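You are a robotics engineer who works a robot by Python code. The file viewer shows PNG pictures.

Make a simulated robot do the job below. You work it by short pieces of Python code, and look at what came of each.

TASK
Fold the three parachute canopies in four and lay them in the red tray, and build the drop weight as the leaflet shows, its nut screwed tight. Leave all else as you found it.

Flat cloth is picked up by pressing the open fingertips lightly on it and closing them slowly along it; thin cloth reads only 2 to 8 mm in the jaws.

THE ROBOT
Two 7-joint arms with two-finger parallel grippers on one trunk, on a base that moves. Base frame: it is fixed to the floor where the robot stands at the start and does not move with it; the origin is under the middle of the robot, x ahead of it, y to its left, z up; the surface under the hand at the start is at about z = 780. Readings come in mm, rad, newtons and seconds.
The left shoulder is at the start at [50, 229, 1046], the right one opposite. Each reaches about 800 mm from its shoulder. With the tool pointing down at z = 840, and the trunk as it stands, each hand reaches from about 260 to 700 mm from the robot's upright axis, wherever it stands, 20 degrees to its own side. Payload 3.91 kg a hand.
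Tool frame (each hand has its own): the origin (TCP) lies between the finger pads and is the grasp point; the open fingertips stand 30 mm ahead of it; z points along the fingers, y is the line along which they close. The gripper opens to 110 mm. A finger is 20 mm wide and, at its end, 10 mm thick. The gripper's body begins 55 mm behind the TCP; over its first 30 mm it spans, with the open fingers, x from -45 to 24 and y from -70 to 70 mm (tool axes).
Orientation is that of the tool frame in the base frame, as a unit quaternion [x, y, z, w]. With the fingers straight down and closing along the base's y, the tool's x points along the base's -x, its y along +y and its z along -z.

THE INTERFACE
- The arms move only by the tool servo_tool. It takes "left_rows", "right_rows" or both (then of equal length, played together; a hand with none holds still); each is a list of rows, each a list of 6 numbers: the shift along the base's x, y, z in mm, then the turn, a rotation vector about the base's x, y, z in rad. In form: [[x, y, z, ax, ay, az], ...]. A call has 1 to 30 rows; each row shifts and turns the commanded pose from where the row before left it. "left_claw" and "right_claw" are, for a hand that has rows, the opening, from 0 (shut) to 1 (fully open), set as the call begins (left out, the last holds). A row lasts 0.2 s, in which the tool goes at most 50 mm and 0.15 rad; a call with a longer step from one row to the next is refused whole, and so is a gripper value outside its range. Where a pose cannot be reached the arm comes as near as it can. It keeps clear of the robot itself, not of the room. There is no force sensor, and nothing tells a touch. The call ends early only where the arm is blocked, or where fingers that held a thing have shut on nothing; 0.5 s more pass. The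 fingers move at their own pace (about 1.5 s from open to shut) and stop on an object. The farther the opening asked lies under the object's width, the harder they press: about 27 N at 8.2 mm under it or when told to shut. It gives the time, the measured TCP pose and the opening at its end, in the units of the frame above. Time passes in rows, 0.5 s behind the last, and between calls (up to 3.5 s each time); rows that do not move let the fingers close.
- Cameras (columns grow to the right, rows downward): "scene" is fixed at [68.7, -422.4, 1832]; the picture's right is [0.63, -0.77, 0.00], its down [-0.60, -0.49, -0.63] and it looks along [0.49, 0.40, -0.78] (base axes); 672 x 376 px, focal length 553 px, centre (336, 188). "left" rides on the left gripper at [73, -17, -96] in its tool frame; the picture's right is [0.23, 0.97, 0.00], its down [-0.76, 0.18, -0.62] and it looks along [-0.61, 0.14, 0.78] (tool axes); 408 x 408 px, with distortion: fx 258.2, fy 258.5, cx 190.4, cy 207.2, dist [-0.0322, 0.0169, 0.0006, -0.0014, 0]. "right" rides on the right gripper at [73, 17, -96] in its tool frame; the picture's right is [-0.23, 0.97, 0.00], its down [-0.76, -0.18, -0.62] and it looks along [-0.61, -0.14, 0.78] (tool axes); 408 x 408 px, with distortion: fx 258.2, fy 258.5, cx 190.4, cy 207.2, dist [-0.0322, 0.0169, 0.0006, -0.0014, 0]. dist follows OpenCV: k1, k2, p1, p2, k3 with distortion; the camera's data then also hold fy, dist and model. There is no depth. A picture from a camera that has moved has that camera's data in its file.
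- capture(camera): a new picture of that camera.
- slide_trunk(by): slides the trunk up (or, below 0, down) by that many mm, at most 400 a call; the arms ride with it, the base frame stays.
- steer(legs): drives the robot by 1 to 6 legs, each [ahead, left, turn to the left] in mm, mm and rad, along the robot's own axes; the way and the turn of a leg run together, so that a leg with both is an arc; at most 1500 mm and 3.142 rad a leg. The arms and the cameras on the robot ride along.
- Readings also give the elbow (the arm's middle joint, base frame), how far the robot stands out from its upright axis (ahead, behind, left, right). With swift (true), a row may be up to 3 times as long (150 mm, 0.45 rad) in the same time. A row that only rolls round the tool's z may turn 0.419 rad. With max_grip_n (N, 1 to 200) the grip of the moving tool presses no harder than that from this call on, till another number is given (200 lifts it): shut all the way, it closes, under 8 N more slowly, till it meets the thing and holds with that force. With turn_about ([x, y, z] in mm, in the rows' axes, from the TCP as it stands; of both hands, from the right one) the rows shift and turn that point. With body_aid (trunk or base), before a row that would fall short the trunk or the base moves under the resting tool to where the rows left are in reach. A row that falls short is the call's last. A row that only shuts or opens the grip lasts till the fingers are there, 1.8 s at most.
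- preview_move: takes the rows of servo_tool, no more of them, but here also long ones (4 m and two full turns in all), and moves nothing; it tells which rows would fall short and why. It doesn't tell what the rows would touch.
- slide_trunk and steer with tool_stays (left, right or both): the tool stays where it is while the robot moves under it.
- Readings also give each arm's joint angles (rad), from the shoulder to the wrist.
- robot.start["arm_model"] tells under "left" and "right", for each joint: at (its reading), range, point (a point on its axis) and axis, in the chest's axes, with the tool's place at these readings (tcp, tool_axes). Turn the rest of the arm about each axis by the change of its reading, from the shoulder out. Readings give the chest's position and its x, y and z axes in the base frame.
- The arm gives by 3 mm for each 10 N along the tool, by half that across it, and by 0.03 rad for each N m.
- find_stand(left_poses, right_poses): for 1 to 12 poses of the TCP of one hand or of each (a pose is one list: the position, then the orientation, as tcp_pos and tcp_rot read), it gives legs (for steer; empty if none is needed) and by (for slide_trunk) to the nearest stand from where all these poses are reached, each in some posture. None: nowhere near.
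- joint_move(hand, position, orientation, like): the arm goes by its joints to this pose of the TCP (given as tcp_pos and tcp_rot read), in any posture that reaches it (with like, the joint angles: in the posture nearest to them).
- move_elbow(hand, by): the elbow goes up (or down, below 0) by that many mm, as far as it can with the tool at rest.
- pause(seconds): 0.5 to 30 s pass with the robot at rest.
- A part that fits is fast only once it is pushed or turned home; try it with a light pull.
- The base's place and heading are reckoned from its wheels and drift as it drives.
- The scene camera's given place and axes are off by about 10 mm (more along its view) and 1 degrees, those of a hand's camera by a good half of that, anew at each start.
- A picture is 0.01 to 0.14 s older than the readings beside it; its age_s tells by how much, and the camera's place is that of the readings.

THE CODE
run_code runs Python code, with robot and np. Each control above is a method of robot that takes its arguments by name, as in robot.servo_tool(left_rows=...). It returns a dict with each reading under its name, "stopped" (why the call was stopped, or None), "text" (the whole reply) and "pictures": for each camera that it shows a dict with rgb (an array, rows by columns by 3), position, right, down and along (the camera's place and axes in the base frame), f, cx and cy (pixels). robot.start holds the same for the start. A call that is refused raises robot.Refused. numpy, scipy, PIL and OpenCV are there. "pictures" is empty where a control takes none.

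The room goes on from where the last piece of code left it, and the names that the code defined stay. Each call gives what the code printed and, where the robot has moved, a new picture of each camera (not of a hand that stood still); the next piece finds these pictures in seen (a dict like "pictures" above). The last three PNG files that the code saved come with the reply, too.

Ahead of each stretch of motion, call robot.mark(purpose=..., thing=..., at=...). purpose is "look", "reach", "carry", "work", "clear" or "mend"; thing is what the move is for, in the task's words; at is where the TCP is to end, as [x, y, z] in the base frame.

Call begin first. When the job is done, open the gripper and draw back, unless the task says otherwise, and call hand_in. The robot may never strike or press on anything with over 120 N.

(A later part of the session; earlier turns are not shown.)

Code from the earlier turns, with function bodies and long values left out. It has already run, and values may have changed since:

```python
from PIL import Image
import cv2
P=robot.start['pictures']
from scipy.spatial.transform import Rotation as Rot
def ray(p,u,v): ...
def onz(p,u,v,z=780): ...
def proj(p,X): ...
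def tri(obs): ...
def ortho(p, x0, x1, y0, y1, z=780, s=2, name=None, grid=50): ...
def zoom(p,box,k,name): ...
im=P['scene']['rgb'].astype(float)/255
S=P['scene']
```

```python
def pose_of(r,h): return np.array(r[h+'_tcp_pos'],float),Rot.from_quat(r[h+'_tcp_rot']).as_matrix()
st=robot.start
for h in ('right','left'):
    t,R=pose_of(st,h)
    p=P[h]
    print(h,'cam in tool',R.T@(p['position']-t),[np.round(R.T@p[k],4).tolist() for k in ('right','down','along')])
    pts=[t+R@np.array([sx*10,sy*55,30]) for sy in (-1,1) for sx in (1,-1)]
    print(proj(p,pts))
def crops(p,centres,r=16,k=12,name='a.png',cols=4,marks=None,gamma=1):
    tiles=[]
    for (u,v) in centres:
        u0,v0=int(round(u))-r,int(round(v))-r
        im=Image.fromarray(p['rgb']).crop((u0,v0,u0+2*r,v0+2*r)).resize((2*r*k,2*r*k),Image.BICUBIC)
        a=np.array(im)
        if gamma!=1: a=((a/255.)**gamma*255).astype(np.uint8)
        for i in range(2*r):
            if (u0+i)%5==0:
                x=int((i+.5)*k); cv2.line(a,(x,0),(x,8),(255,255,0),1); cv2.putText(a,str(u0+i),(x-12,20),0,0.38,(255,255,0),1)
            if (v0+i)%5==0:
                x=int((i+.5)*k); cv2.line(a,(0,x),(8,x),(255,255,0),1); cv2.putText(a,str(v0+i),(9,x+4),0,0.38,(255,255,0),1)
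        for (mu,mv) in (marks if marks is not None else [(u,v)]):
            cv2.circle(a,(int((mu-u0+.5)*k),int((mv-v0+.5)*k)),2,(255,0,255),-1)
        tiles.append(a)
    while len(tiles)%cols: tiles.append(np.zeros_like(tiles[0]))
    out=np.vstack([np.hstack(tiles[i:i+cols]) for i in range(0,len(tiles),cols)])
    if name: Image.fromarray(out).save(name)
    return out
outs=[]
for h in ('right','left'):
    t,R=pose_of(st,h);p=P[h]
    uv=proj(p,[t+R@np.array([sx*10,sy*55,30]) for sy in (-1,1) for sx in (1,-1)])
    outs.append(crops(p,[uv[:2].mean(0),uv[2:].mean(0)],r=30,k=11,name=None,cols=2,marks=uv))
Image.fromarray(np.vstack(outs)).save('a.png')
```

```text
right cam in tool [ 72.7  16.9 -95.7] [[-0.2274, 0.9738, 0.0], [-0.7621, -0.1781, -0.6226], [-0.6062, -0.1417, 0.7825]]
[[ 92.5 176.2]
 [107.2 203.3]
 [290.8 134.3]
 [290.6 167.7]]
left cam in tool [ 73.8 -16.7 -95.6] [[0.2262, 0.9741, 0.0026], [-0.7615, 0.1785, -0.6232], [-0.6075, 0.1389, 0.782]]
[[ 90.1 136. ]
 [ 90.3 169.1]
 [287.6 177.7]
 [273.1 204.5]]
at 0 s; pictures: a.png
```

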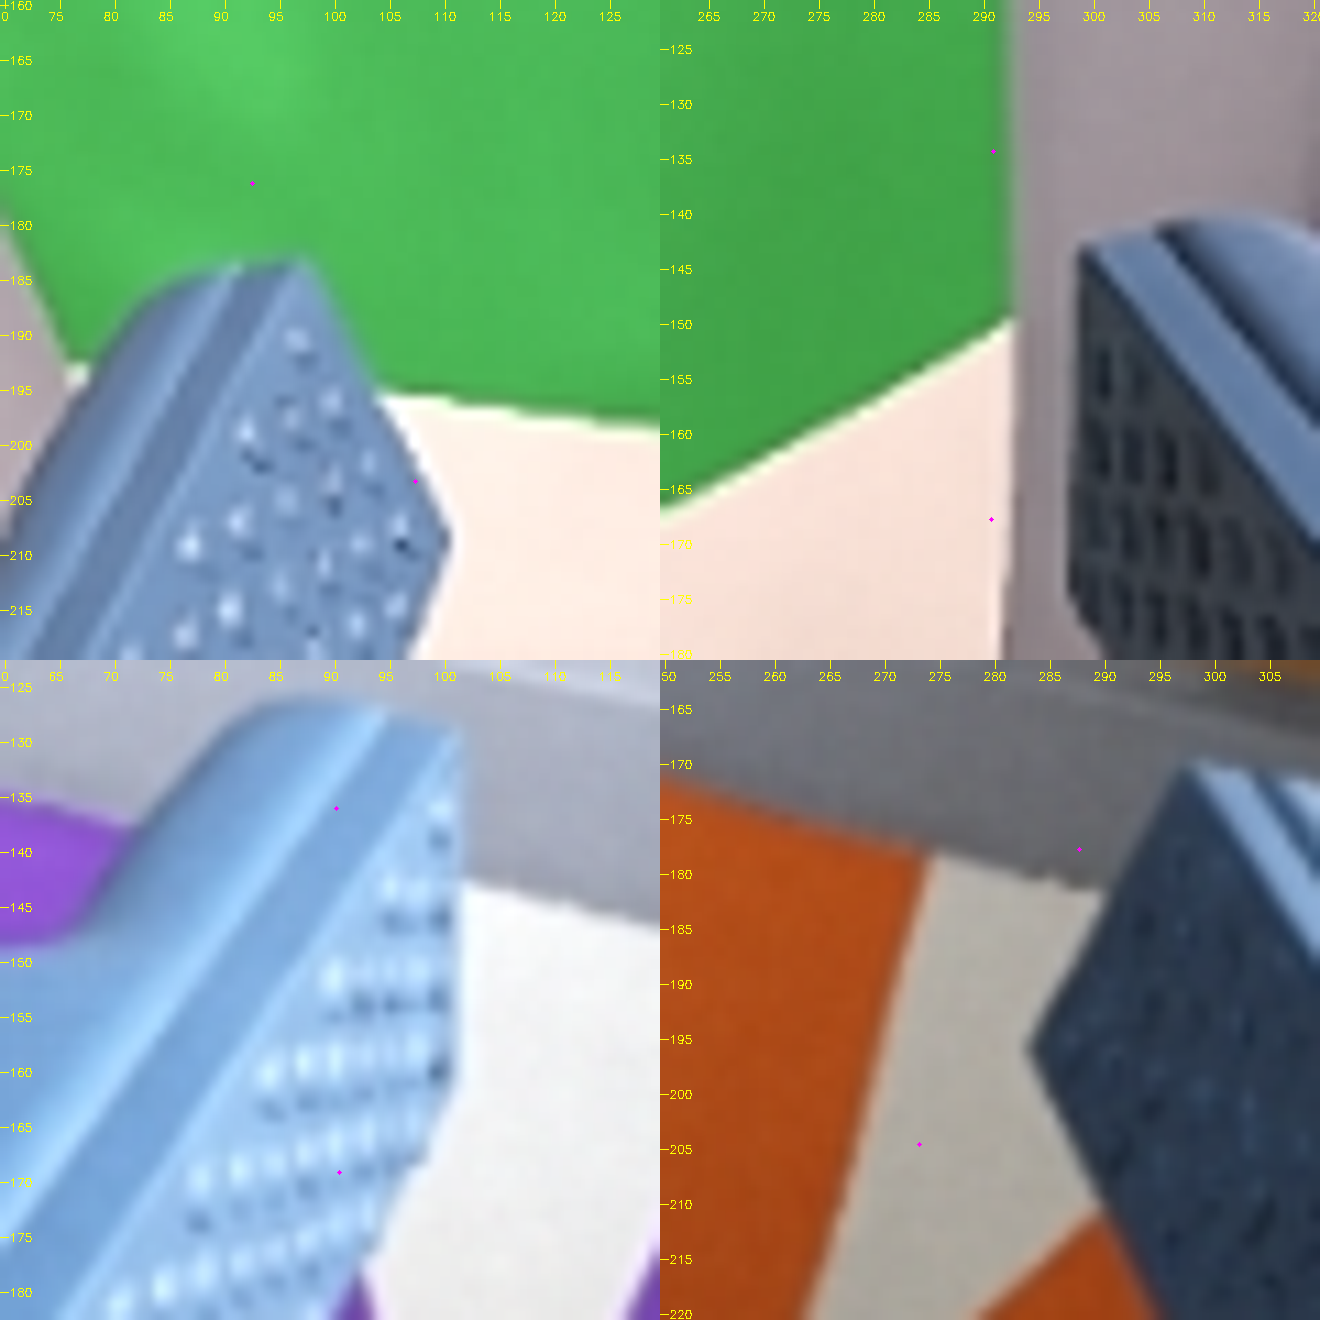

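```python
from scipy.optimize import least_squares
def ring(p,u,v,r=5):
    # centre of a white eyelet ring: centroid of filled whitish blob
    k=8;u0,v0=int(round(u))-r,int(round(v))-r
    a=cv2.resize(p['rgb'][max(v0,0):v0+2*r+1,max(u0,0):u0+2*r+1],None,fx=k,fy=k,interpolation=cv2.INTER_CUBIC).astype(float)
    w=a.min(2); bg=np.median(np.r_[w[0],w[-1],w[:,0],w[:,-1]]); m=(w>(bg+w.max())/2).astype(np.uint8)
    cs,_=cv2.findContours(m,cv2.RETR_EXTERNAL,cv2.CHAIN_APPROX_NONE)
    c=max(cs,key=lambda c:cv2.contourArea(cv2.convexHull(c))); M=cv2.moments(cv2.convexHull(c))
    return max(u0,0)+(M['m10']/M['m00']+.5)/k-.5,max(v0,0)+(M['m01']/M['m00']+.5)/k-.5
OBS=[] # (cam, pic, name, u, v, sigma)
def add(cam,p,d,r=5,sig=0.4):
    out=[]
    for n,(u,v) in d.items():
        if r: u,v=ring(p,u,v,r)
        OBS.append((cam,p,n,u,v,sig)); out.append((u,v))
    return out
a=add('right',P['right'],dict(g_nr=(54,130),g_nl=(280,75),p_nr=(349,60)),r=10)
a+=add('right',P['right'],dict(g_fr=(133,269),g_fl=(282,247),p_fr=(322,241)),r=6)
a+=add('right',P['right'],dict(g_c=(184.8,201.3)),r=0,sig=0.6)
b=add('left',P['left'],dict(p_nr=(22,132),p_nl=(184,166),o_nr=(226,170),o_nl=(352,204)),r=7)
b+=add('left',P['left'],dict(p_c=(100.8,211.8),o_c=(256.2,238.3)),r=0,sig=0.6)
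c=add('scene',S,dict(o_fl=(220,135),o_fr=(276,176),o_nr=(206,228),p_fl=(292,183),p_nl=(226,240),p_nr=(297,294),g_nl=(317,310),g_fl=(380,241),g_fr=(464,294)),r=4)
c+=add('scene',S,dict(o_c=(216,177.7),p_c=(297.2,233.8)),r=0,sig=0.6)
crops(P['right'],a,r=10,k=12,name='a.png');crops(P['left'],b,r=10,k=12,name='b.png');crops(S,c,r=8,k=14,name='c.png')
def nominal(h):
    s=1 if h=='right' else -1
    al=np.array([-0.6065,-s*0.1410,0.7825]);al/=np.linalg.norm(al)
    ri=np.array([-s*0.2266,0.974,0]);ri-=al*(ri@al);ri/=np.linalg.norm(ri)
    return dict(position=np.array([73.2,s*17,-95.7]),right=ri,down=np.cross(al,ri),along=al,f=258.2,fy=258.5,cx=190.4,cy=207.2,dist=P[h]['dist'])
FING=[('right',(10,-55,30),97.3,182.6),('right',(-10,-55,30),110.8,208.8),('right',(10,55,30),298.5,142.7),('right',(-10,55,30),297.7,174.6),
('left',(10,-55,30),101.8,128.8),('left',(-10,-55,30),101.3,160.5),('left',(10,55,30),297.3,169.5),('left',(-10,55,30),283,195.8)]
CAL=dict(right=np.zeros(6),left=np.zeros(6),scene=np.zeros(6))
def corr(p,d):
    R=np.stack([p['right'],p['down'],p['along']],1)
    q=dict(p); q['position']=np.array(p['position'])+R@d[:3]
    R2=R@Rot.from_rotvec(d[3:]).as_matrix()
    q['right'],q['down'],q['along']=R2.T
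    return q
FREE=set()  # names of points not on the table
def bundle(verbose=True,zprior=(781,8),tsig=2.0):
    names=sorted({o[2] for o in OBS}); cams=['right','left','scene']
    pics=[]
    for o in OBS:
        if o[0]!='scene' and not any(o[1] is q for q in pics): pics.append(o[1])
    pid=lambda p:[i for i,q in enumerate(pics) if q is p][0]
    X0=[]
    for n in names:
        o=[o for o in OBS if o[2]==n][0]; X0.append(onz(corr(o[1],CAL[o[0]]),o[3],o[4],781))
    x0=np.r_[np.concatenate([CAL[c] for c in cams]),781,10,np.ravel(X0),np.zeros(3*len(pics))]
    idx=[(cams.index(o[0]),names.index(o[2]),-1 if o[0]=='scene' else pid(o[1])) for o in OBS]
    def f(x):
        D=x[:18].reshape(3,6);z=x[18];hw=x[19];X=x[20:20+3*len(names)].reshape(-1,3);T=x[20+3*len(names):].reshape(-1,3)
        r=[]
        for o,(ci,ni,pi) in zip(OBS,idx):
            r.append((proj(corr(o[1],D[ci]),X[ni]-(T[pi] if pi>=0 else 0))[0]-o[3:5])/o[5])
        for h,pt,u,v in FING:
            r.append((proj(corr(nominal(h),D[cams.index(h)]),[np.sign(pt[0])*hw,pt[1],pt[2]])[0]-[u,v])/0.6)
        for i in range(3):
            s=(10,0.0175) if i==2 else (5,0.01)
            r.append(D[i,:3]/s[0]);r.append(D[i,3:]/s[1])
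        r.append([(z-zprior[0])/zprior[1],(hw-10)/0.5]);r.append([(X[i,2]-z)/0.7 for i,n in enumerate(names) if n not in FREE]);r.append(T.ravel()/tsig)
        return np.concatenate(r)
    s=least_squares(f,x0,x_scale='jac',loss='soft_l1',f_scale=2); x=s.x
    for i,c in enumerate(cams): CAL[c]=x[6*i:6*i+6]
    X=dict(zip(names,x[20:20+3*len(names)].reshape(-1,3)))
    if verbose:
        cov=np.linalg.inv(s.jac.T@s.jac)
        print('z',x[18],'+-',cov[18,18]**.5,'hw',x[19],'cost',s.cost,len(s.fun))
        for c in cams: print(c,CAL[c][:3],np.degrees(CAL[c][3:]).round(2).tolist())
        print({n:X[n].round(1).tolist() for n in names}); print('T',x[20+3*len(names):].reshape(-1,3).round(1).tolist())
        res=s.fun[:2*len(OBS)].reshape(-1,2)
        print('big',[(o[0],o[2],(r*o[5]).round(1).tolist()) for o,r in zip(OBS,res) if np.abs(r).max()>2])
        print('fing',(s.fun[2*len(OBS):2*len(OBS)+2*len(FING)]*.6).round(1))
    return X
X=bundle()
def C(cam,p): return corr(p,CAL[cam])
```

```text
z 782.9625907020769 +- 3.093480489891917 hw 9.572486562128935 cost 6.357492807811116 105
right [-3.6 -2.4  2.2] [0.47, 0.17, -0.41]
left [-4.8  3.2 -1. ] [-0.46, -0.43, 0.19]
scene [  1.   -2.2 -15.4] [1.03, -0.56, 0.69]
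{'g_c': [576.5, -148.7, 783.0], 'g_fl': [683.8, -34.5, 783.0], 'g_fr': [685.0, -256.9, 783.0], 'g_nl': [459.2, -33.9, 783.0], 'g_nr': [460.1, -255.8, 783.0], 'o_c': [581.8, 408.8, 783.0], 'o_fl': [697.8, 515.0, 783.0], 'o_fr': [681.6, 295.0, 783.0], 'o_nl': [485.2, 531.6, 783.0], 'o_nr': [456.8, 310.9, 782.9], 'p_c': [579.9, 129.8, 782.9], 'p_fl': [688.2, 243.6, 783.0], 'p_fr': [684.8, 20.4, 783.0], 'p_nl': [463.0, 247.6, 782.9], 'p_nr': [459.9, 24.1, 783.1]}
T [[-1.6, 0.9, -0.3], [1.8, -0.7, -0.2]]
big []
fing [-0.1  0.1  0.1 -0.1  0.1  0.  -0.2  0.  -0.1 -0.3  0.1  0.2  0.1  0.2
 -0.1 -0. ]
at 0 s; pictures: a.png, b.png, c.png
```

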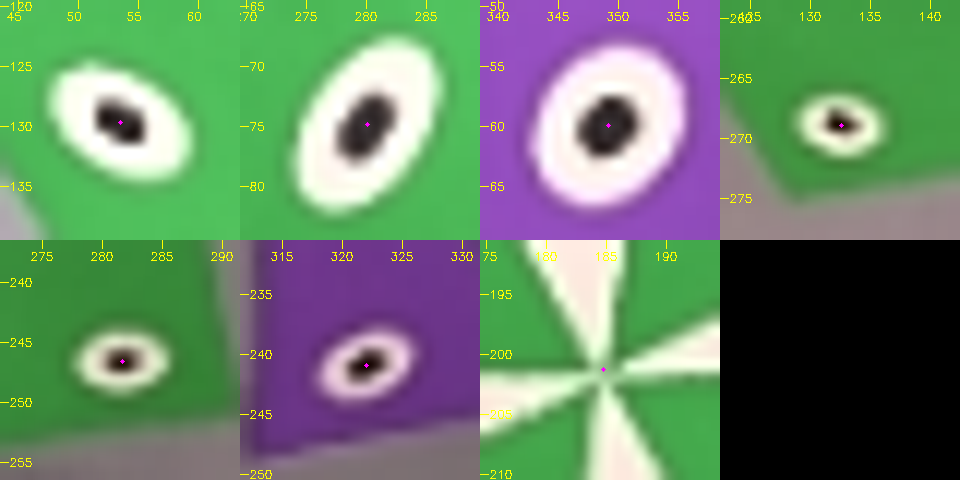

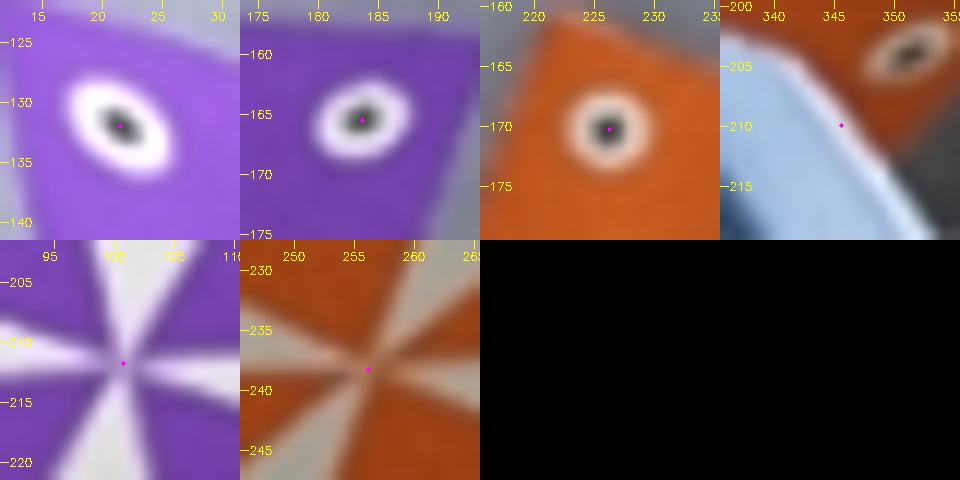

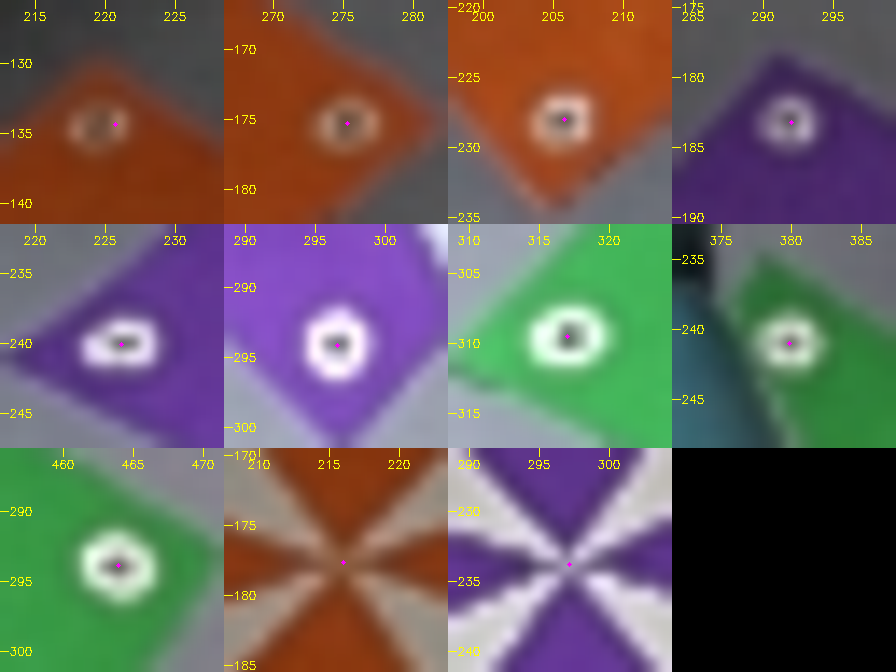

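```python
for i,o in enumerate(OBS):
    if o[2]=='o_nl': OBS[i]=o[:3]+(351.3,204.0,0.5)
    if o[2]=='o_fl': OBS[i]=o[:3]+(219.6,134.6,0.5)
X=bundle()
SC=C('scene',S)
ortho(SC,380,1100,-380,650,z=781,s=1.5,name='a.png')
# tray rim: right-front vertical corner
for nm,(u,v) in dict(rim_nl=(413.5,217),rim_fl=(459,169),rim_fr=(531,208.5),rim_nr=(487,264)).items(): print(nm,[onz(SC,u,v,z) for z in (825,835,845)])
print('bottom nr',onz(SC,484.5,273.5,781),'bottom nl',onz(SC,413.5,232,781))
def Rdown(yaw=0,tilt=0,roll=0):
    # fingers down; tilt>0: fingers point forward (away from camera side); then yaw about z
    R0=np.array([[-1,0,0],[0,1,0],[0,0,-1.]])
    return Rot.from_euler('z',yaw,degrees=True).as_matrix()@Rot.from_euler('x',roll,degrees=True).as_matrix()@Rot.from_euler('y',-tilt,degrees=True).as_matrix()@R0
def PQ(p,R): return list(map(float,p))+Rot.from_matrix(R).as_quat().tolist()
print(Rdown(0,30)[:,2])
for nm,L,Rr in [('green',[PQ((x,-45,812),Rdown()) for x in (455,690)],[PQ((x,-245,812),Rdown()) for x in (455,690)]),
 ('purple',[PQ((x,235,812),Rdown()) for x in (455,690)],[PQ((x,35,812),Rdown()) for x in (455,690)]),
 ('orange',[PQ((x,515,812),Rdown()) for x in (460,690)],[PQ((x,315,812),Rdown()) for x in (455,690)])]:
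    r=robot.find_stand(left_poses=L,right_poses=Rr); print(nm,r['text'] if r else r)
for t in (0,20,35):
    r=robot.find_stand(right_poses=[PQ((870,-160,820),Rdown(0,t))]); print(t,r['text'])
```

```text
z 782.9625235029049 +- 3.093481372529437 hw 9.57248610567278 cost 6.357492807111191 105
right [-3.6 -2.4  2.2] [0.47, 0.17, -0.41]
left [-4.8  3.2 -1. ] [-0.46, -0.43, 0.19]
scene [  1.   -2.2 -15.4] [1.03, -0.56, 0.69]
{'g_c': [576.5, -148.7, 783.0], 'g_fl': [683.8, -34.5, 783.0], 'g_fr': [685.0, -256.9, 783.0], 'g_nl': [459.2, -33.9, 783.0], 'g_nr': [460.1, -255.8, 783.0], 'o_c': [581.8, 408.8, 783.0], 'o_fl': [695.4, 517.0, 783.0], 'o_fr': [681.6, 295.0, 783.0], 'o_nl': [471.6, 533.3, 783.0], 'o_nr': [456.8, 310.9, 782.9], 'p_c': [579.9, 129.8, 782.9], 'p_fl': [688.2, 243.6, 783.0], 'p_fr': [684.8, 20.4, 783.0], 'p_nl': [463.0, 247.6, 782.9], 'p_nr': [459.9, 24.1, 783.1]}
T [[-1.6, 0.9, -0.3], [1.8, -0.7, -0.2]]
big []
fing [-0.1  0.1  0.1 -0.1  0.1  0.  -0.2  0.  -0.1 -0.3  0.1  0.2  0.1  0.2
 -0.1 -0. ]
rim_nl [array([761.2, -70.9, 825. ]), array([754.4, -74.4, 835. ]), array([747.5, -77.9, 845. ])]
rim_fl [array([954.1, -75.6, 825. ]), array([945.4, -79.1, 835. ]), array([936.6, -82.5, 845. ])]
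rim_fr [array([ 950.7, -270. ,  825. ]), array([ 942. , -271.6,  835. ]), array([ 933.3, -273.1,  845. ])]
rim_nr [array([ 754.1, -265. ,  825. ]), array([ 747.3, -266.6,  835. ]), array([ 740.5, -268.2,  845. ])]
bottom nr [ 758.7 -265.8  781. ] bottom nl [754.7 -80.1 781. ]
[ 0.5  0.  -0.9]
green legs: [[225.0, 0.0, 0.0], [0.0, 0.0, -0.262]]
by: 0.0
purple legs: [[225.0, 75.0, 0.0]]
by: 100.0
orange legs: [[150.0, 225.0, 0.0], [0.0, 0.0, 0.262]]
by: 0.0
0 legs: [[225.0, 0.0, 0.0], [0.0, 0.0, 0.524]]
by: 0.0
20 legs: [[225.0, 0.0, 0.0], [0.0, 0.0, 0.262]]
by: 0.0
35 legs: [[225.0, 75.0, 0.0]]
by: 0.0
at 0 s; pictures: scene, a.png
```

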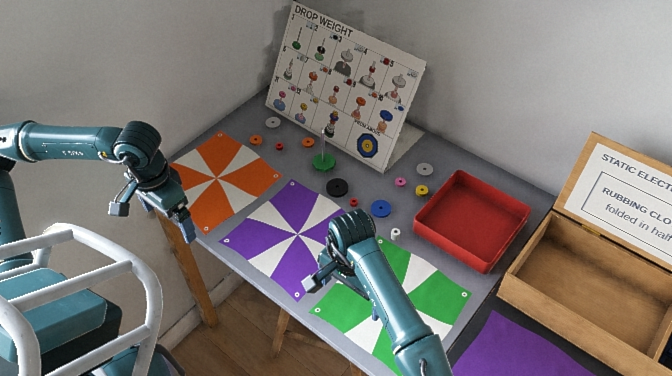

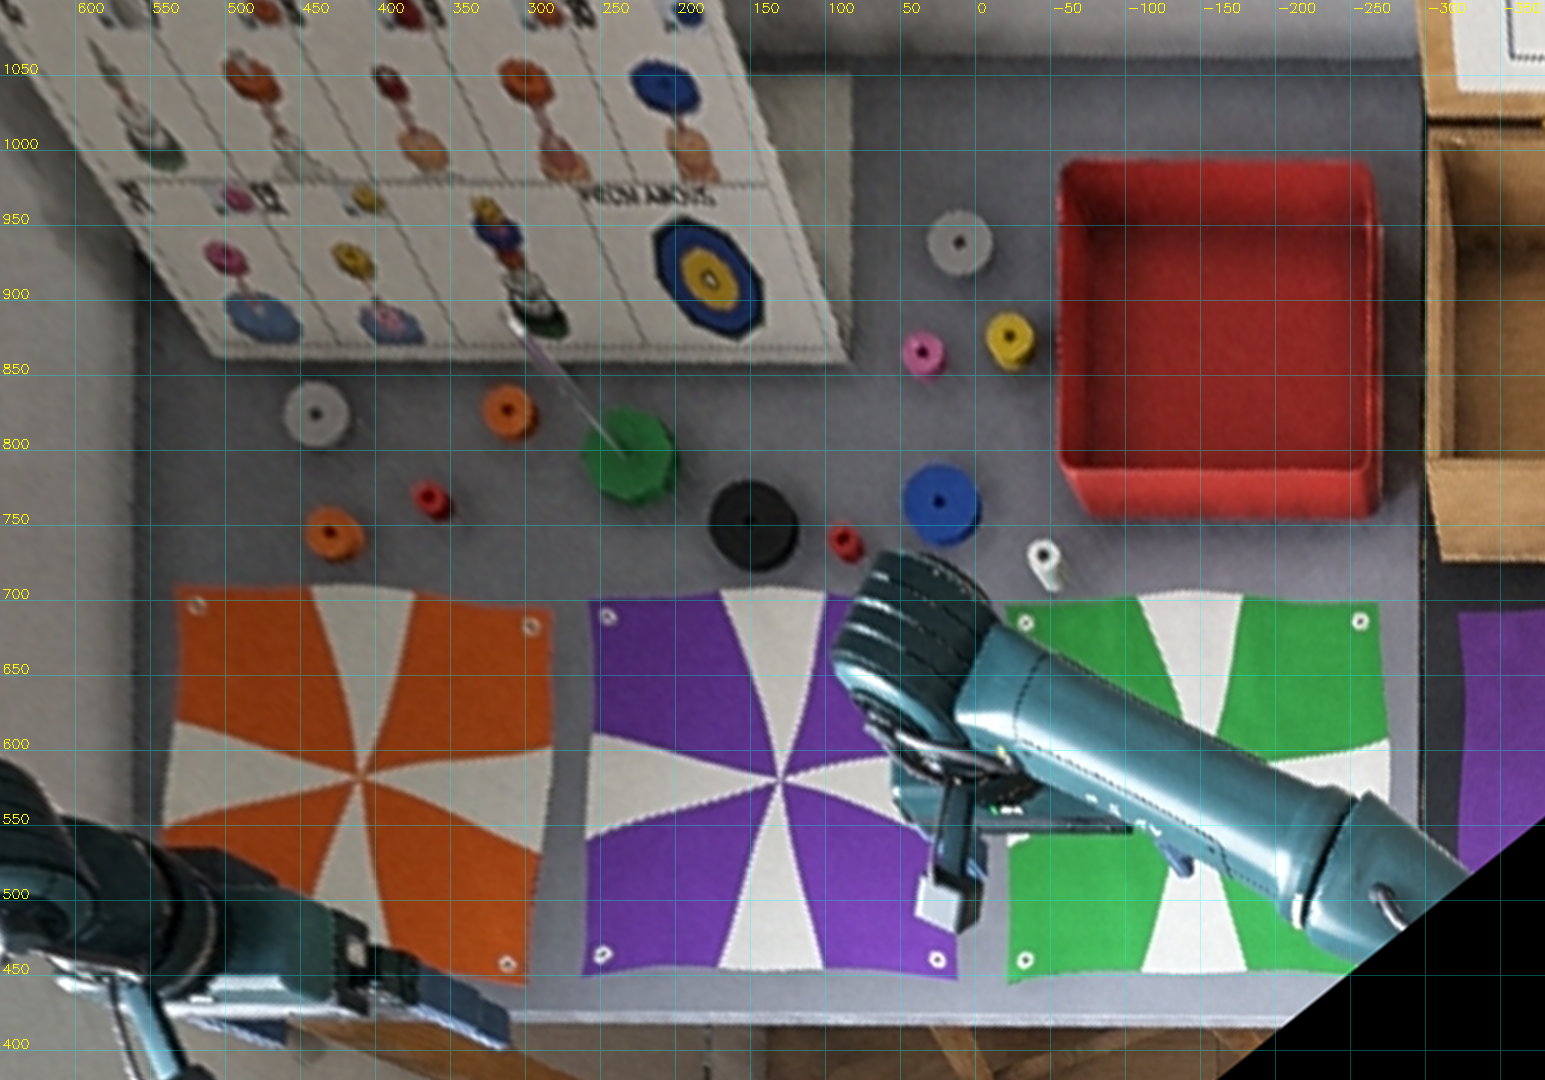

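```python
LC=C('left',P['left']);RC=C('right',P['right'])
for z in (0,300): print('left top edge',[onz(LC,u,0,z) for u in (0,100,200,290)])
print('right leg foot',onz(LC,53,26,0),onz(LC,53,38,0),onz(RC,157,40,0),onz(RC,158,52,0),'leg2',onz(LC,29,21,0),onz(RC,133,45,0))
print('left leg',onz(LC,249,84,0),'stool',onz(LC,186,80,0),onz(LC,110,90,0),'wall',onz(LC,292,0,0),onz(LC,239,143,0))
print('leg tri',tri([(LC,51,27),(RC,154,40)]))
for u,v in [(157,345),(163,346),(175,359),(183,370),(185,375)]: print([onz(SC,u,v,z) for z in (100,200,300,400,500)])
print('stool scene',onz(SC,276,358,0),'leg',onz(SC,212,327,0))
AM=st['arm_model']
def fk(h,q):
    m=AM[h];T=np.eye(4);pts=[];axs=[]
    for i in range(7):
        p=np.array(m['point'][i]);a=np.array(m['axis'][i]);a=a/np.linalg.norm(a)
        pts.append(T[:3,:3]@p+T[:3,3]);axs.append(T[:3,:3]@a)
        R=Rot.from_rotvec(a*(q[i]-m['at'][i])).as_matrix();M=np.eye(4);M[:3,:3]=R;M[:3,3]=p-R@p;T=T@M
    return T[:3,:3]@m['tcp']+T[:3,3],T[:3,:3]@np.array(m['tool_axes']).T,np.array(pts),np.array(axs)
for h in ('left','right'):
    t,R,pts,_=fk(h,AM[h]['at']);print(np.linalg.norm(pts[3]-pts[1]),np.linalg.norm(pts[5]-pts[3]),np.linalg.norm(t-pts[5]))
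    q=np.array(AM[h]['at']);q[3]=0.035;t,R,pts,_=fk(h,q);print('max',np.linalg.norm(pts[5]-pts[1]))
```

```text
left top edge [array([ 414.9, -411.4,    0. ]), array([339.4, -81.9,   0. ]), array([264.3, 249.1,   0. ]), array([195.3, 547.8,   0. ])]
left top edge [array([ 376.7, -242.7,  300. ]), array([321.5,  -1.9, 300. ]), array([266.6, 240. , 300. ]), array([216.2, 458.3, 300. ])]
right leg foot [ 450.5 -245.2    0. ] [ 488.4 -249.     0. ] [ 463.6 -235.8    0. ] [ 498.5 -243.1    0. ] leg2 [ 453.9 -326.2    0. ] [ 459.2 -320.5    0. ]
left leg [479.4 506.5   0. ] stool [521.8 255.6   0. ] [626.7 -39.4   0. ] wall [193.8 554.5   0. ] [732.  552.4   0. ]
leg tri (array([ 456.6, -245. ,   14.6]), [array([0.5, 1.4]), array([-0.7, -1.2])])
[array([280.2, 553.4, 100. ]), array([267.8, 497.1, 200. ]), array([255.4, 440.9, 300. ]), array([242.9, 384.7, 400. ]), array([230.5, 328.4, 500. ])]
[array([290.6, 534.9, 100. ]), array([277.5, 479.7, 200. ]), array([264.5, 424.5, 300. ]), array([251.5, 369.3, 400. ]), array([238.4, 314.2, 500. ])]
[array([286.1, 468.5, 100. ]), array([273.3, 417.1, 200. ]), array([260.6, 365.7, 300. ]), array([247.8, 314.4, 400. ]), array([235., 263., 500.])]
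[array([278.1, 419.4, 100. ]), array([265.7, 370.9, 200. ]), array([253.4, 322.3, 300. ]), array([241.1, 273.7, 400. ]), array([228.8, 225.2, 500. ])]
[array([271.1, 401.7, 100. ]), array([259.2, 354.2, 200. ]), array([247.3, 306.6, 300. ]), array([235.4, 259.1, 400. ]), array([223.5, 211.5, 500. ])]
stool scene [521.3 248.1   0. ] leg [461.7 508.2   0. ]
310.64796796373867 300.71850624795275 190.00444731637205
max 610.6622440115934
310.60999661955503 300.65372108124654 190.00510519457103
max 610.5596113043306
at 0 s; pictures: none, as the robot has not moved
```

```python
from scipy.spatial.transform import Slerp
LAST=dict(st); CMD={h:pose_of(st,h) for h in ('left','right')}
def path_rows(start,wps,v=200,w=0.6,ease=True,n=None):
    ps=[start[0]]+[np.array(p,float) for p,_ in wps]; Rs=[start[1]]
    for _,R in wps: Rs.append(Rs[-1] if R is None else R)
    cost=[max(np.linalg.norm(ps[i+1]-ps[i])/(v*.2),Rot.from_matrix(Rs[i+1]@Rs[i].T).magnitude()/(w*.2),1e-6) for i in range(len(wps))]
    cum=np.r_[0,np.cumsum(cost)]
    if n is None: n=max(1,int(np.ceil(cum[-1]))+(1 if ease and cum[-1]>1.5 else 0))
    wt=np.ones(n)
    if ease and n>=3: wt[0]=wt[-1]=0.5
    s=np.r_[0,np.cumsum(wt)]/wt.sum()*cum[-1]; s[-1]=cum[-1]; s=np.clip(s,0,cum[-1])
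    Pp=np.stack([np.interp(s,cum,np.array(ps)[:,k]) for k in range(3)],1); Q=Slerp(cum,Rot.from_matrix(Rs))(s)
    return [np.r_[Pp[i+1]-Pp[i],(Q[i+1]*Q[i].inv()).as_rotvec()].tolist() for i in range(n)]
def mkrows(left=None,right=None,v=200,w=0.6,ease=True,hold=0,pre=0):
    W={h:x for h,x in (('left',left),('right',right)) if x is not None}
    n=max(len(path_rows(CMD[h],x,v,w,ease)) for h,x in W.items())
    return {h:[[0.]*6]*pre+path_rows(CMD[h],x,v,w,ease,n)+[[0.]*6]*hold for h,x in W.items()}
def show(r):
    s='t=%.1f '%r['time']+('STOPPED %s '%r['stopped'] if r['stopped'] else '')
    for h in ('left','right'):
        t,R=pose_of(r,h)
        s+='\n %s tcp %s err %s rot %.3f w %.1f elbow %s q %s'%(h[0].upper(),t,t-CMD[h][0],Rot.from_matrix(R@CMD[h][1].T).magnitude(),r[h+'_gripper_width'],np.round(r[h+'_elbow']),np.round(r[h+'_joint angles'],2).tolist())
    print(s,'\n base',r['robot x, y, heading'],'out',r['stands out'],'chest z',r['chest position'][2])
def sync(r=None,hands=('left','right')):
    for h in hands: CMD[h]=pose_of(r or LAST,h)
def play(rows,lc=None,rc=None,quiet=False,**kw):
    global LAST
    n=len(next(iter(rows.values())))
    for i in range(0,n,30):
        a={h+'_rows':x[i:i+30] for h,x in rows.items()}
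        if lc is not None: a['left_claw']=lc/110
        if rc is not None: a['right_claw']=rc/110
        r=robot.servo_tool(**a,**kw); LAST=r
        for h,x in rows.items():
            p,R=CMD[h]
            for row in x[i:i+30]: p=p+np.array(row[:3]); R=Rot.from_rotvec(row[3:]).as_matrix()@R
            CMD[h]=(p,R)
        if r['stopped']: show(r); print(r['text'][:900]); sync(r,list(rows)); raise RuntimeError('stopped')
    if not quiet: show(r)
    return r
def go(left=None,right=None,lc=None,rc=None,v=200,w=0.6,ease=True,hold=0,pre=0,quiet=False,**kw):
    return play(mkrows(left,right,v,w,ease,hold,pre),lc,rc,quiet,**kw)
def prev(left=None,right=None,v=240,w=0.7):
    rows=mkrows(left,right,v,w); r=robot.preview_move(**{h+'_rows':x for h,x in rows.items()}); print(r['text']); return r
RL,RR=Rdown(90),Rdown(-90)
r=prev(left=[((545,-29,900),RL),((545,-29,812),RL),((370,-29,830),Rot.from_euler('y',-20,degrees=True).as_matrix()@RL)],right=[((545,-263,900),RR),((545,-263,812),RR),((370,-263,830),Rot.from_euler('y',-20,degrees=True).as_matrix()@RR)])
print({k:v for k,v in r.items() if k not in('text','pictures')})
```

```text
every row is in reach
{'stopped': None, 'every row is in reach': ''}
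at 0 s; pictures: scene
```

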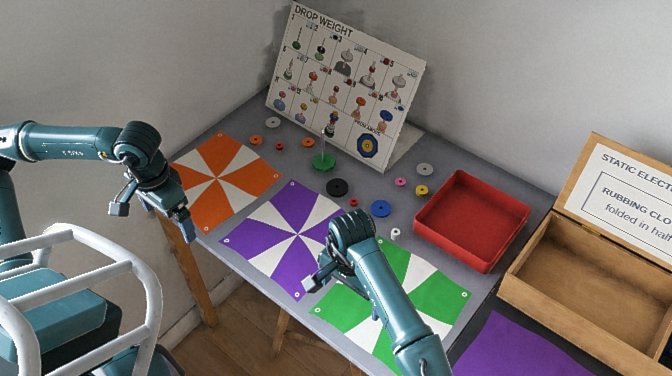

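```python
robot.mark(purpose='reach',thing='green canopy',at=[675,-263,900])
r=go(left=[((545,-29,900),RL)],right=[((545,-263,900),RR)],lc=46,rc=46,v=220,w=0.65)
print(r['pictures'].keys())
```

```text
t=3.4 
 L tcp [545.  -29.  900.4] err [0.  0.  0.4] rot 0.005 w 45.7 elbow [ 346.  193. 1133.] q [1.88, -0.06, -2.02, 0.96, -1.05, 1.4, -0.67]
 R tcp [ 544.9 -263.8  899.7] err [-0.1 -0.8 -0.3] rot 0.003 w 45.7 elbow [ 290. -424. 1075.] q [1.69, 0.74, -1.63, 1.37, -1.48, 1.61, -0.94] 
 base [-1.3, 0.4, -0.002] out [600.0, 300.0, 300.0, 490.0] chest z 1046.4
dict_keys([])
at 3 s; pictures: scene, right, left
```

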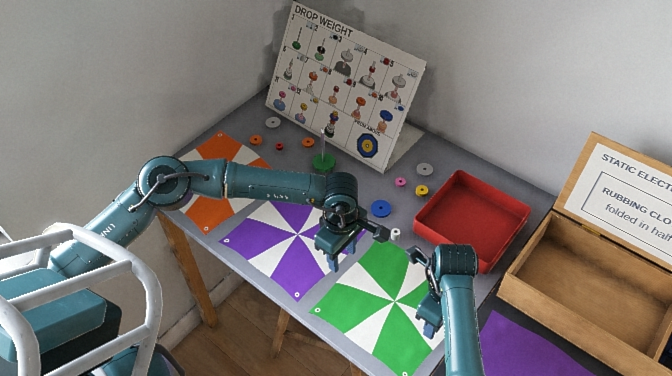

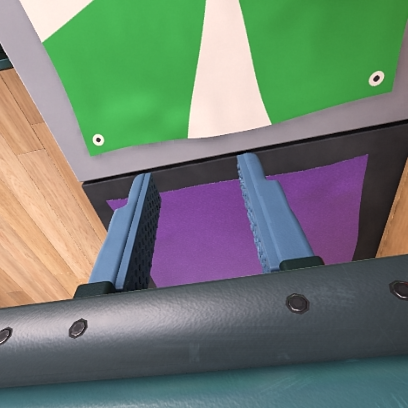

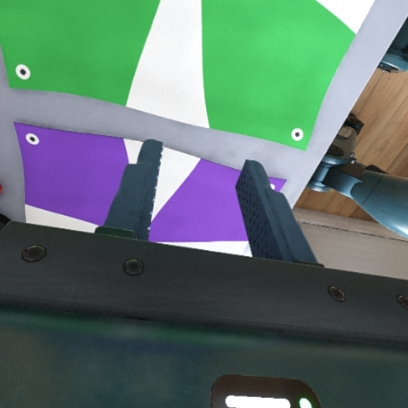

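```python
P1=dict(seen)
a=add('right',P1['right'],dict(g_nr=(98,140)),r=8)+add('right',P1['right'],dict(g_fr=(376,78)),r=11)
b=add('left',P1['left'],dict(g_fl=(23,72),g_nl=(297,134),p_fr=(32,139)),r=10)
c=add('scene',P1['scene'],dict(g_nr=(405,373)),r=2,sig=1)+add('scene',P1['scene'],dict(g_c=(394.3,301)),r=0,sig=.7)
print(a,b,c)
X=bundle()
LC=C('left',P1['left']);RC=C('right',P1['right']);SC=C('scene',S)
im=np.hstack([P1['right']['rgb'][:204,:204],P1['left']['rgb'][:204,204:]]);Image.fromarray(im).resize((1632,816),Image.LANCZOS).save('a.png')
for z in (0,150,300): print(z,onz(RC,10,65,z),onz(LC,385,68,z),onz(LC,350,118,z),onz(LC,370,167,z))
```

```text
[(97.86428740985963, 139.41315889085638), (376.02045808383235, 78.00839421157684)] [(22.470929623541544, 71.42768565074454), (296.8899237453759, 133.96979333891719), (31.90855001148809, 138.54072687702637)] [(404.4175097751711, 373.7171187683284), (394.3, 301)]
z 783.4809540771757 +- 1.9930445758626634 hw 9.566980042359267 cost 10.507587007291349 125
right [-4.  -1.9  2.1] [0.66, 0.29, -0.48]
left [-4.8  3.7 -0.9] [-0.23, -0.45, 0.22]
scene [ -0.3  -2.6 -15.2] [0.99, -0.55, 0.67]
{'g_c': [576.0, -148.9, 783.4], 'g_fl': [682.5, -34.2, 783.6], 'g_fr': [683.8, -256.6, 783.5], 'g_nl': [458.1, -33.9, 783.6], 'g_nr': [459.6, -256.4, 783.4], 'o_c': [580.2, 408.1, 783.5], 'o_fl': [693.8, 516.4, 783.5], 'o_fr': [680.1, 294.8, 783.5], 'o_nl': [470.5, 532.5, 783.5], 'o_nr': [455.7, 310.6, 783.4], 'p_c': [578.3, 129.8, 783.4], 'p_fl': [686.8, 243.4, 783.5], 'p_fr': [683.9, 21.1, 783.5], 'p_nl': [461.8, 247.5, 783.4], 'p_nr': [458.7, 24.4, 783.6]}
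T [[-2.3, 0.6, 0.8], [1.9, -0.5, 0.1], [-1.0, 3.2, 0.3], [1.6, -3.0, -2.0]]
big []
fing [ 0.1 -0.1  0.1 -0.2  0.1  0.2 -0.2  0.1 -0.  -0.3  0.1  0.2  0.1  0.1
 -0.   0. ]
0 [ -81.3 -199.7    0. ] [-130.4  -73.2    0. ] [-114.4  110.5    0. ] [-330.8  284.9    0. ]
150 [  15.2 -198.3  150. ] [-26.1 -77.  150. ] [-12.5  79.1 150. ] [-196.4  227.3  150. ]
300 [ 111.8 -196.8  300. ] [ 78.2 -80.8 300. ] [ 89.4  47.8 300. ] [-62.  169.7 300. ]
at 3 s; pictures: a.png
```

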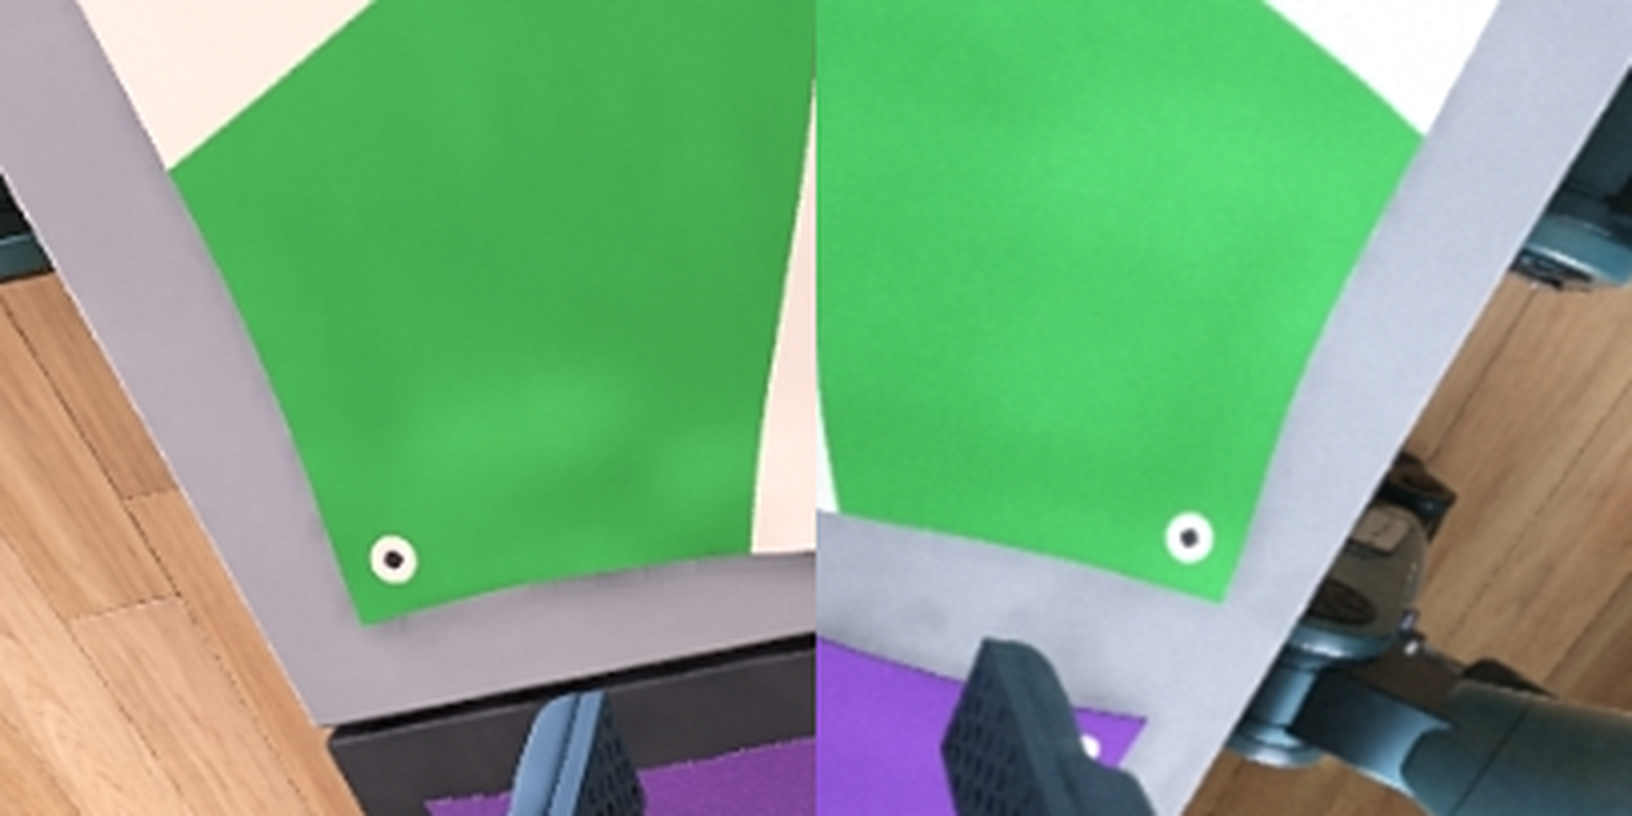

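```python
robot.mark(purpose='reach',thing='green canopy',at=[675,-263,900])
LAST=robot.steer(legs=[[130,0,0]]); sync(); show(LAST)
```

```text
t=4.9 
 L tcp [671.8 -28.9 900. ] err [0. 0. 0.] rot 0.000 w 45.7 elbow [ 473.  192. 1133.] q [1.88, -0.06, -2.02, 0.96, -1.04, 1.4, -0.67]
 R tcp [ 672.4 -263.   899.4] err [0. 0. 0.] rot 0.000 w 45.7 elbow [ 418. -424. 1075.] q [1.69, 0.74, -1.63, 1.37, -1.49, 1.61, -0.94] 
 base [128.8, -1.7, 0.002] out [600.0, 300.0, 300.0, 490.0] chest z 1046.2
at 5 s; pictures: scene, right, left
```

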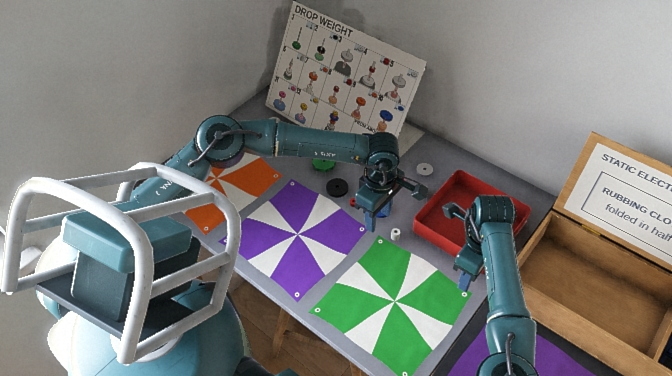

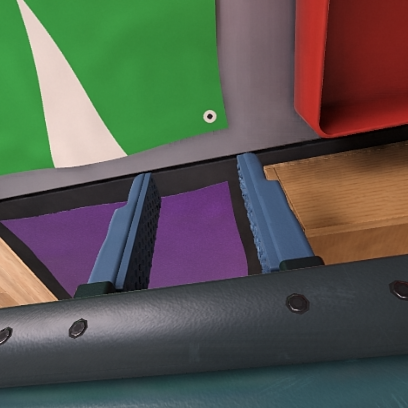

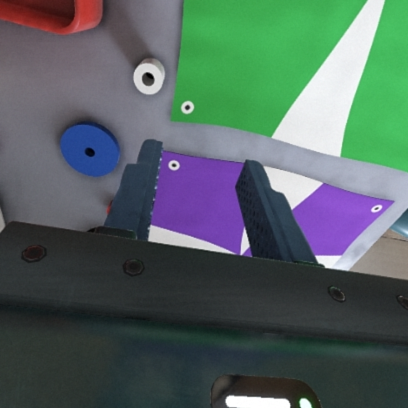

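```python
P2=dict(seen)
a=add('right',P2['right'],dict(g_fr=(209,116)),r=9)
b=add('left',P2['left'],dict(g_fl=(187,107),p_fr=(173,165),p_nr=(376,209)),r=8)
c=add('scene',P2['scene'],dict(p_fr=(361,229)),r=3)
X=bundle(tsig=2.5)
LC=C('left',P2['left']);RC=C('right',P2['right']);SC=C('scene',S)
A=ortho(LC,600,800,-130,70,z=783.5,s=4,grid=20);B=ortho(RC,600,800,-340,-140,z=783.5,s=4,grid=20)
Image.fromarray(np.hstack([A,B])).save('a.png')
print(onz(LC,*b[0],783.5),onz(RC,*a[0],783.5))
```

```text
z 783.3188075912688 +- 1.8865049817313937 hw 9.559865399565435 cost 11.46113144434435 141
right [-3.8 -1.8  2.1] [0.69, 0.22, -0.5]
left [-5.4  3.9 -0.9] [-0.15, -0.23, 0.31]
scene [ -0.3  -2.2 -15.9] [1.01, -0.56, 0.68]
{'g_c': [575.8, -148.8, 783.2], 'g_fl': [682.0, -34.1, 783.5], 'g_fr': [683.7, -256.7, 783.3], 'g_nl': [457.8, -33.7, 783.5], 'g_nr': [459.2, -256.4, 783.2], 'o_c': [580.1, 408.8, 783.4], 'o_fl': [693.7, 517.1, 783.3], 'o_fr': [680.0, 295.3, 783.3], 'o_nl': [470.6, 533.9, 783.3], 'o_nr': [455.5, 311.1, 783.3], 'p_c': [578.0, 130.3, 783.2], 'p_fl': [686.6, 243.9, 783.3], 'p_fr': [683.2, 21.0, 783.5], 'p_nl': [461.6, 247.8, 783.3], 'p_nr': [458.6, 24.7, 783.1]}
T [[-2.5, 0.8, 0.8], [2.0, -1.0, 0.4], [-1.1, 3.2, 0.5], [1.6, -2.6, -2.2], [-1.2, 3.0, -0.9], [1.5, -3.0, 0.2]]
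big []
fing [ 0.1 -0.1  0.1 -0.2  0.1  0.2 -0.2  0.2  0.  -0.2  0.1  0.3  0.   0.1
 -0.1 -0. ]
[680.5 -31.2 783.5] [ 685.  -260.   783.5]
at 5 s; pictures: a.png
```

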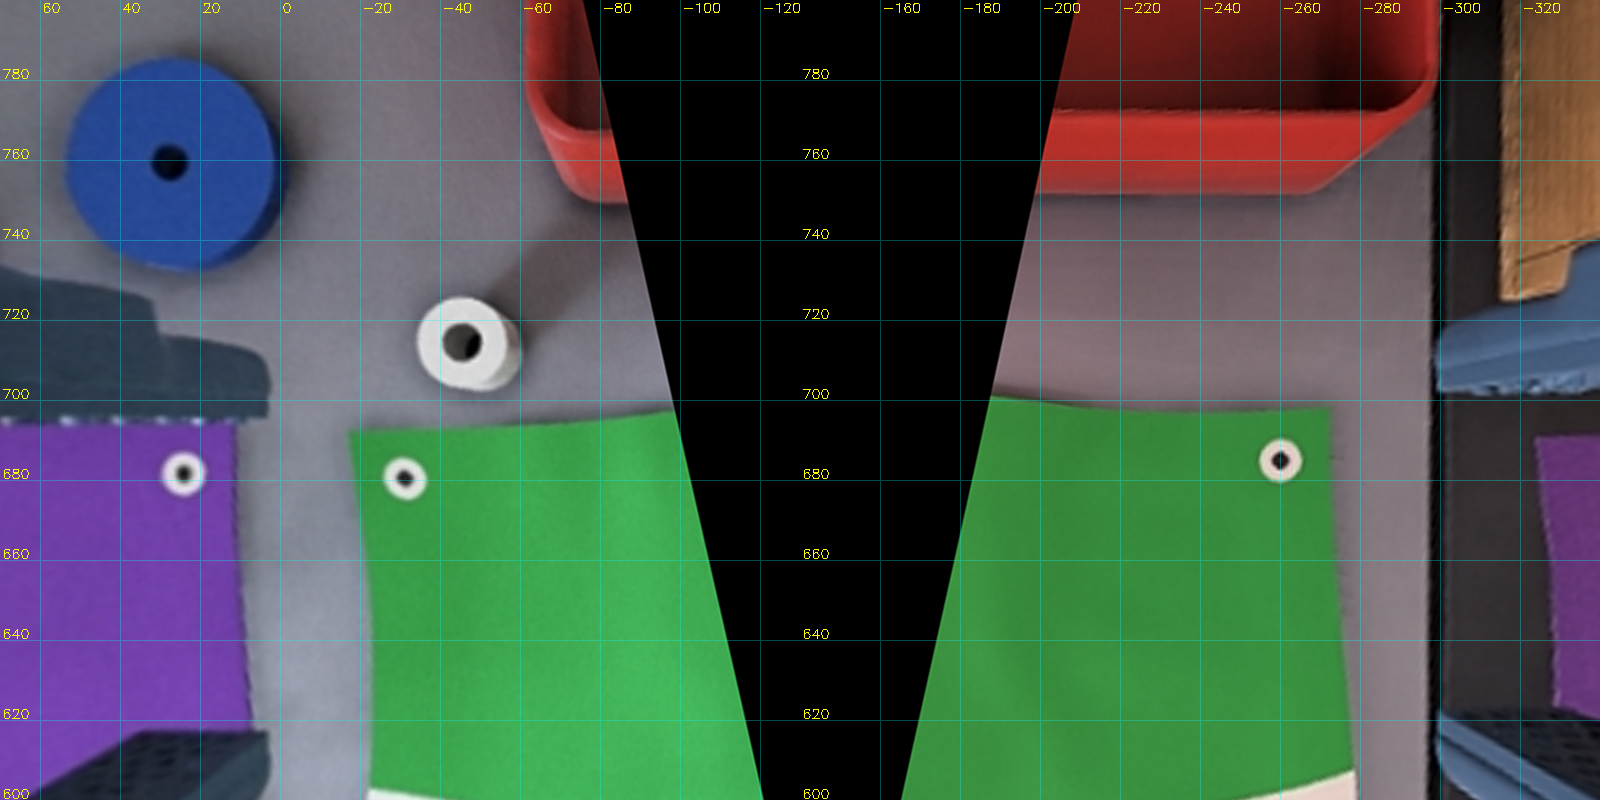

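```python
robot.mark(purpose='reach',thing='green canopy',at=[666,-260,811])
r=go(left=[((662,-30,860),RL),((662,-30,820),RL)],right=[((666.5,-260,860),RR),((666.5,-260,820),RR)],v=130)
for z in (814,811):
    r=go(left=[((662,-30,z),RL)],right=[((666.5,-260,z),RR)],v=20,hold=1)
```

```text
t=6.3 
 L tcp [662.3 -30.2 819.9] err [ 0.3 -0.2 -0.1] rot 0.004 w 45.7 elbow [ 482.  194. 1096.] q [1.76, -0.06, -2.07, 1.03, -1.13, 1.25, -0.61]
 R tcp [ 666.8 -260.1  820. ] err [ 0.3 -0.1  0. ] rot 0.004 w 45.7 elbow [ 418. -427. 1041.] q [1.56, 0.75, -1.66, 1.41, -1.56, 1.47, -0.92] 
 base [130.2, -3.9, 0.003] out [590.0, 300.0, 300.0, 490.0] chest z 1046.3
t=7.1 
 L tcp [662.6 -29.9 815.8] err [0.6 0.1 1.8] rot 0.004 w 45.7 elbow [ 482.  194. 1094.] q [1.76, -0.06, -2.08, 1.03, -1.13, 1.24, -0.61]
 R tcp [ 667.  -260.3  814.2] err [ 0.5 -0.3  0.2] rot 0.003 w 45.7 elbow [ 418. -427. 1038.] q [1.54, 0.75, -1.67, 1.4, -1.57, 1.45, -0.92] 
 base [130.1, -3.8, 0.003] out [590.0, 300.0, 300.0, 490.0] chest z 1046.3
t=7.6 
 L tcp [662.6 -29.8 815.7] err [0.6 0.2 4.7] rot 0.006 w 45.7 elbow [ 482.  194. 1093.] q [1.75, -0.06, -2.08, 1.02, -1.13, 1.24, -0.61]
 R tcp [ 666.9 -260.1  813.5] err [ 0.4 -0.1  2.5] rot 0.005 w 45.7 elbow [ 418. -426. 1038.] q [1.54, 0.75, -1.67, 1.4, -1.57, 1.45, -0.92] 
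 base [130.1, -3.8, 0.001] out [590.0, 300.0, 300.0, 490.0] chest z 1046.5
at 8 s; pictures: scene, right, left
```

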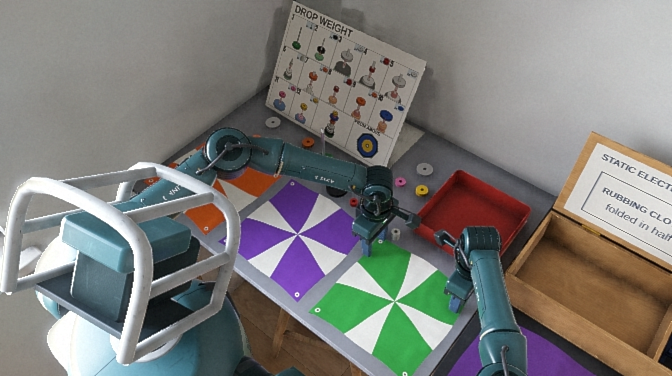

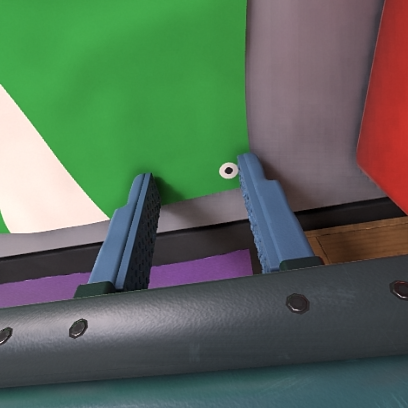

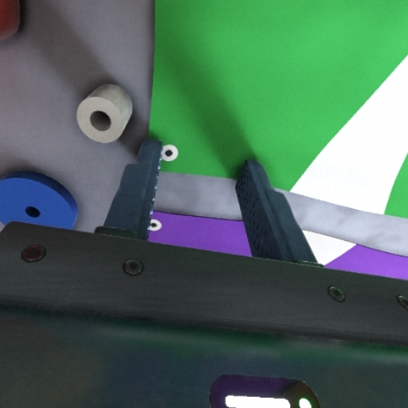

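```python
robot.mark(purpose='reach',thing='green canopy',at=[645,-260,812])
r=go(left=[((657,-30,814),RL)],right=[((661.5,-260,811.7),RR)],lc=36,rc=36,v=30,quiet=True)
r=go(left=[((651.5,-30,814),RL)],right=[((656,-260,811.7),RR)],lc=25,rc=25,v=30)
```

```text
t=9.1 
 L tcp [651.7 -29.6 815.7] err [0.2 0.4 1.7] rot 0.006 w 22.8 elbow [ 482.  201. 1099.] q [1.77, -0.03, -2.08, 1.1, -1.14, 1.22, -0.57]
 R tcp [ 656.3 -259.7  813.4] err [0.3 0.3 1.7] rot 0.007 w 24.3 elbow [ 413. -433. 1038.] q [1.54, 0.78, -1.67, 1.46, -1.58, 1.46, -0.88] 
 base [130.1, -3.9, 0.001] out [580.0, 300.0, 300.0, 500.0] chest z 1046.2
at 9 s; pictures: scene, right, left
```

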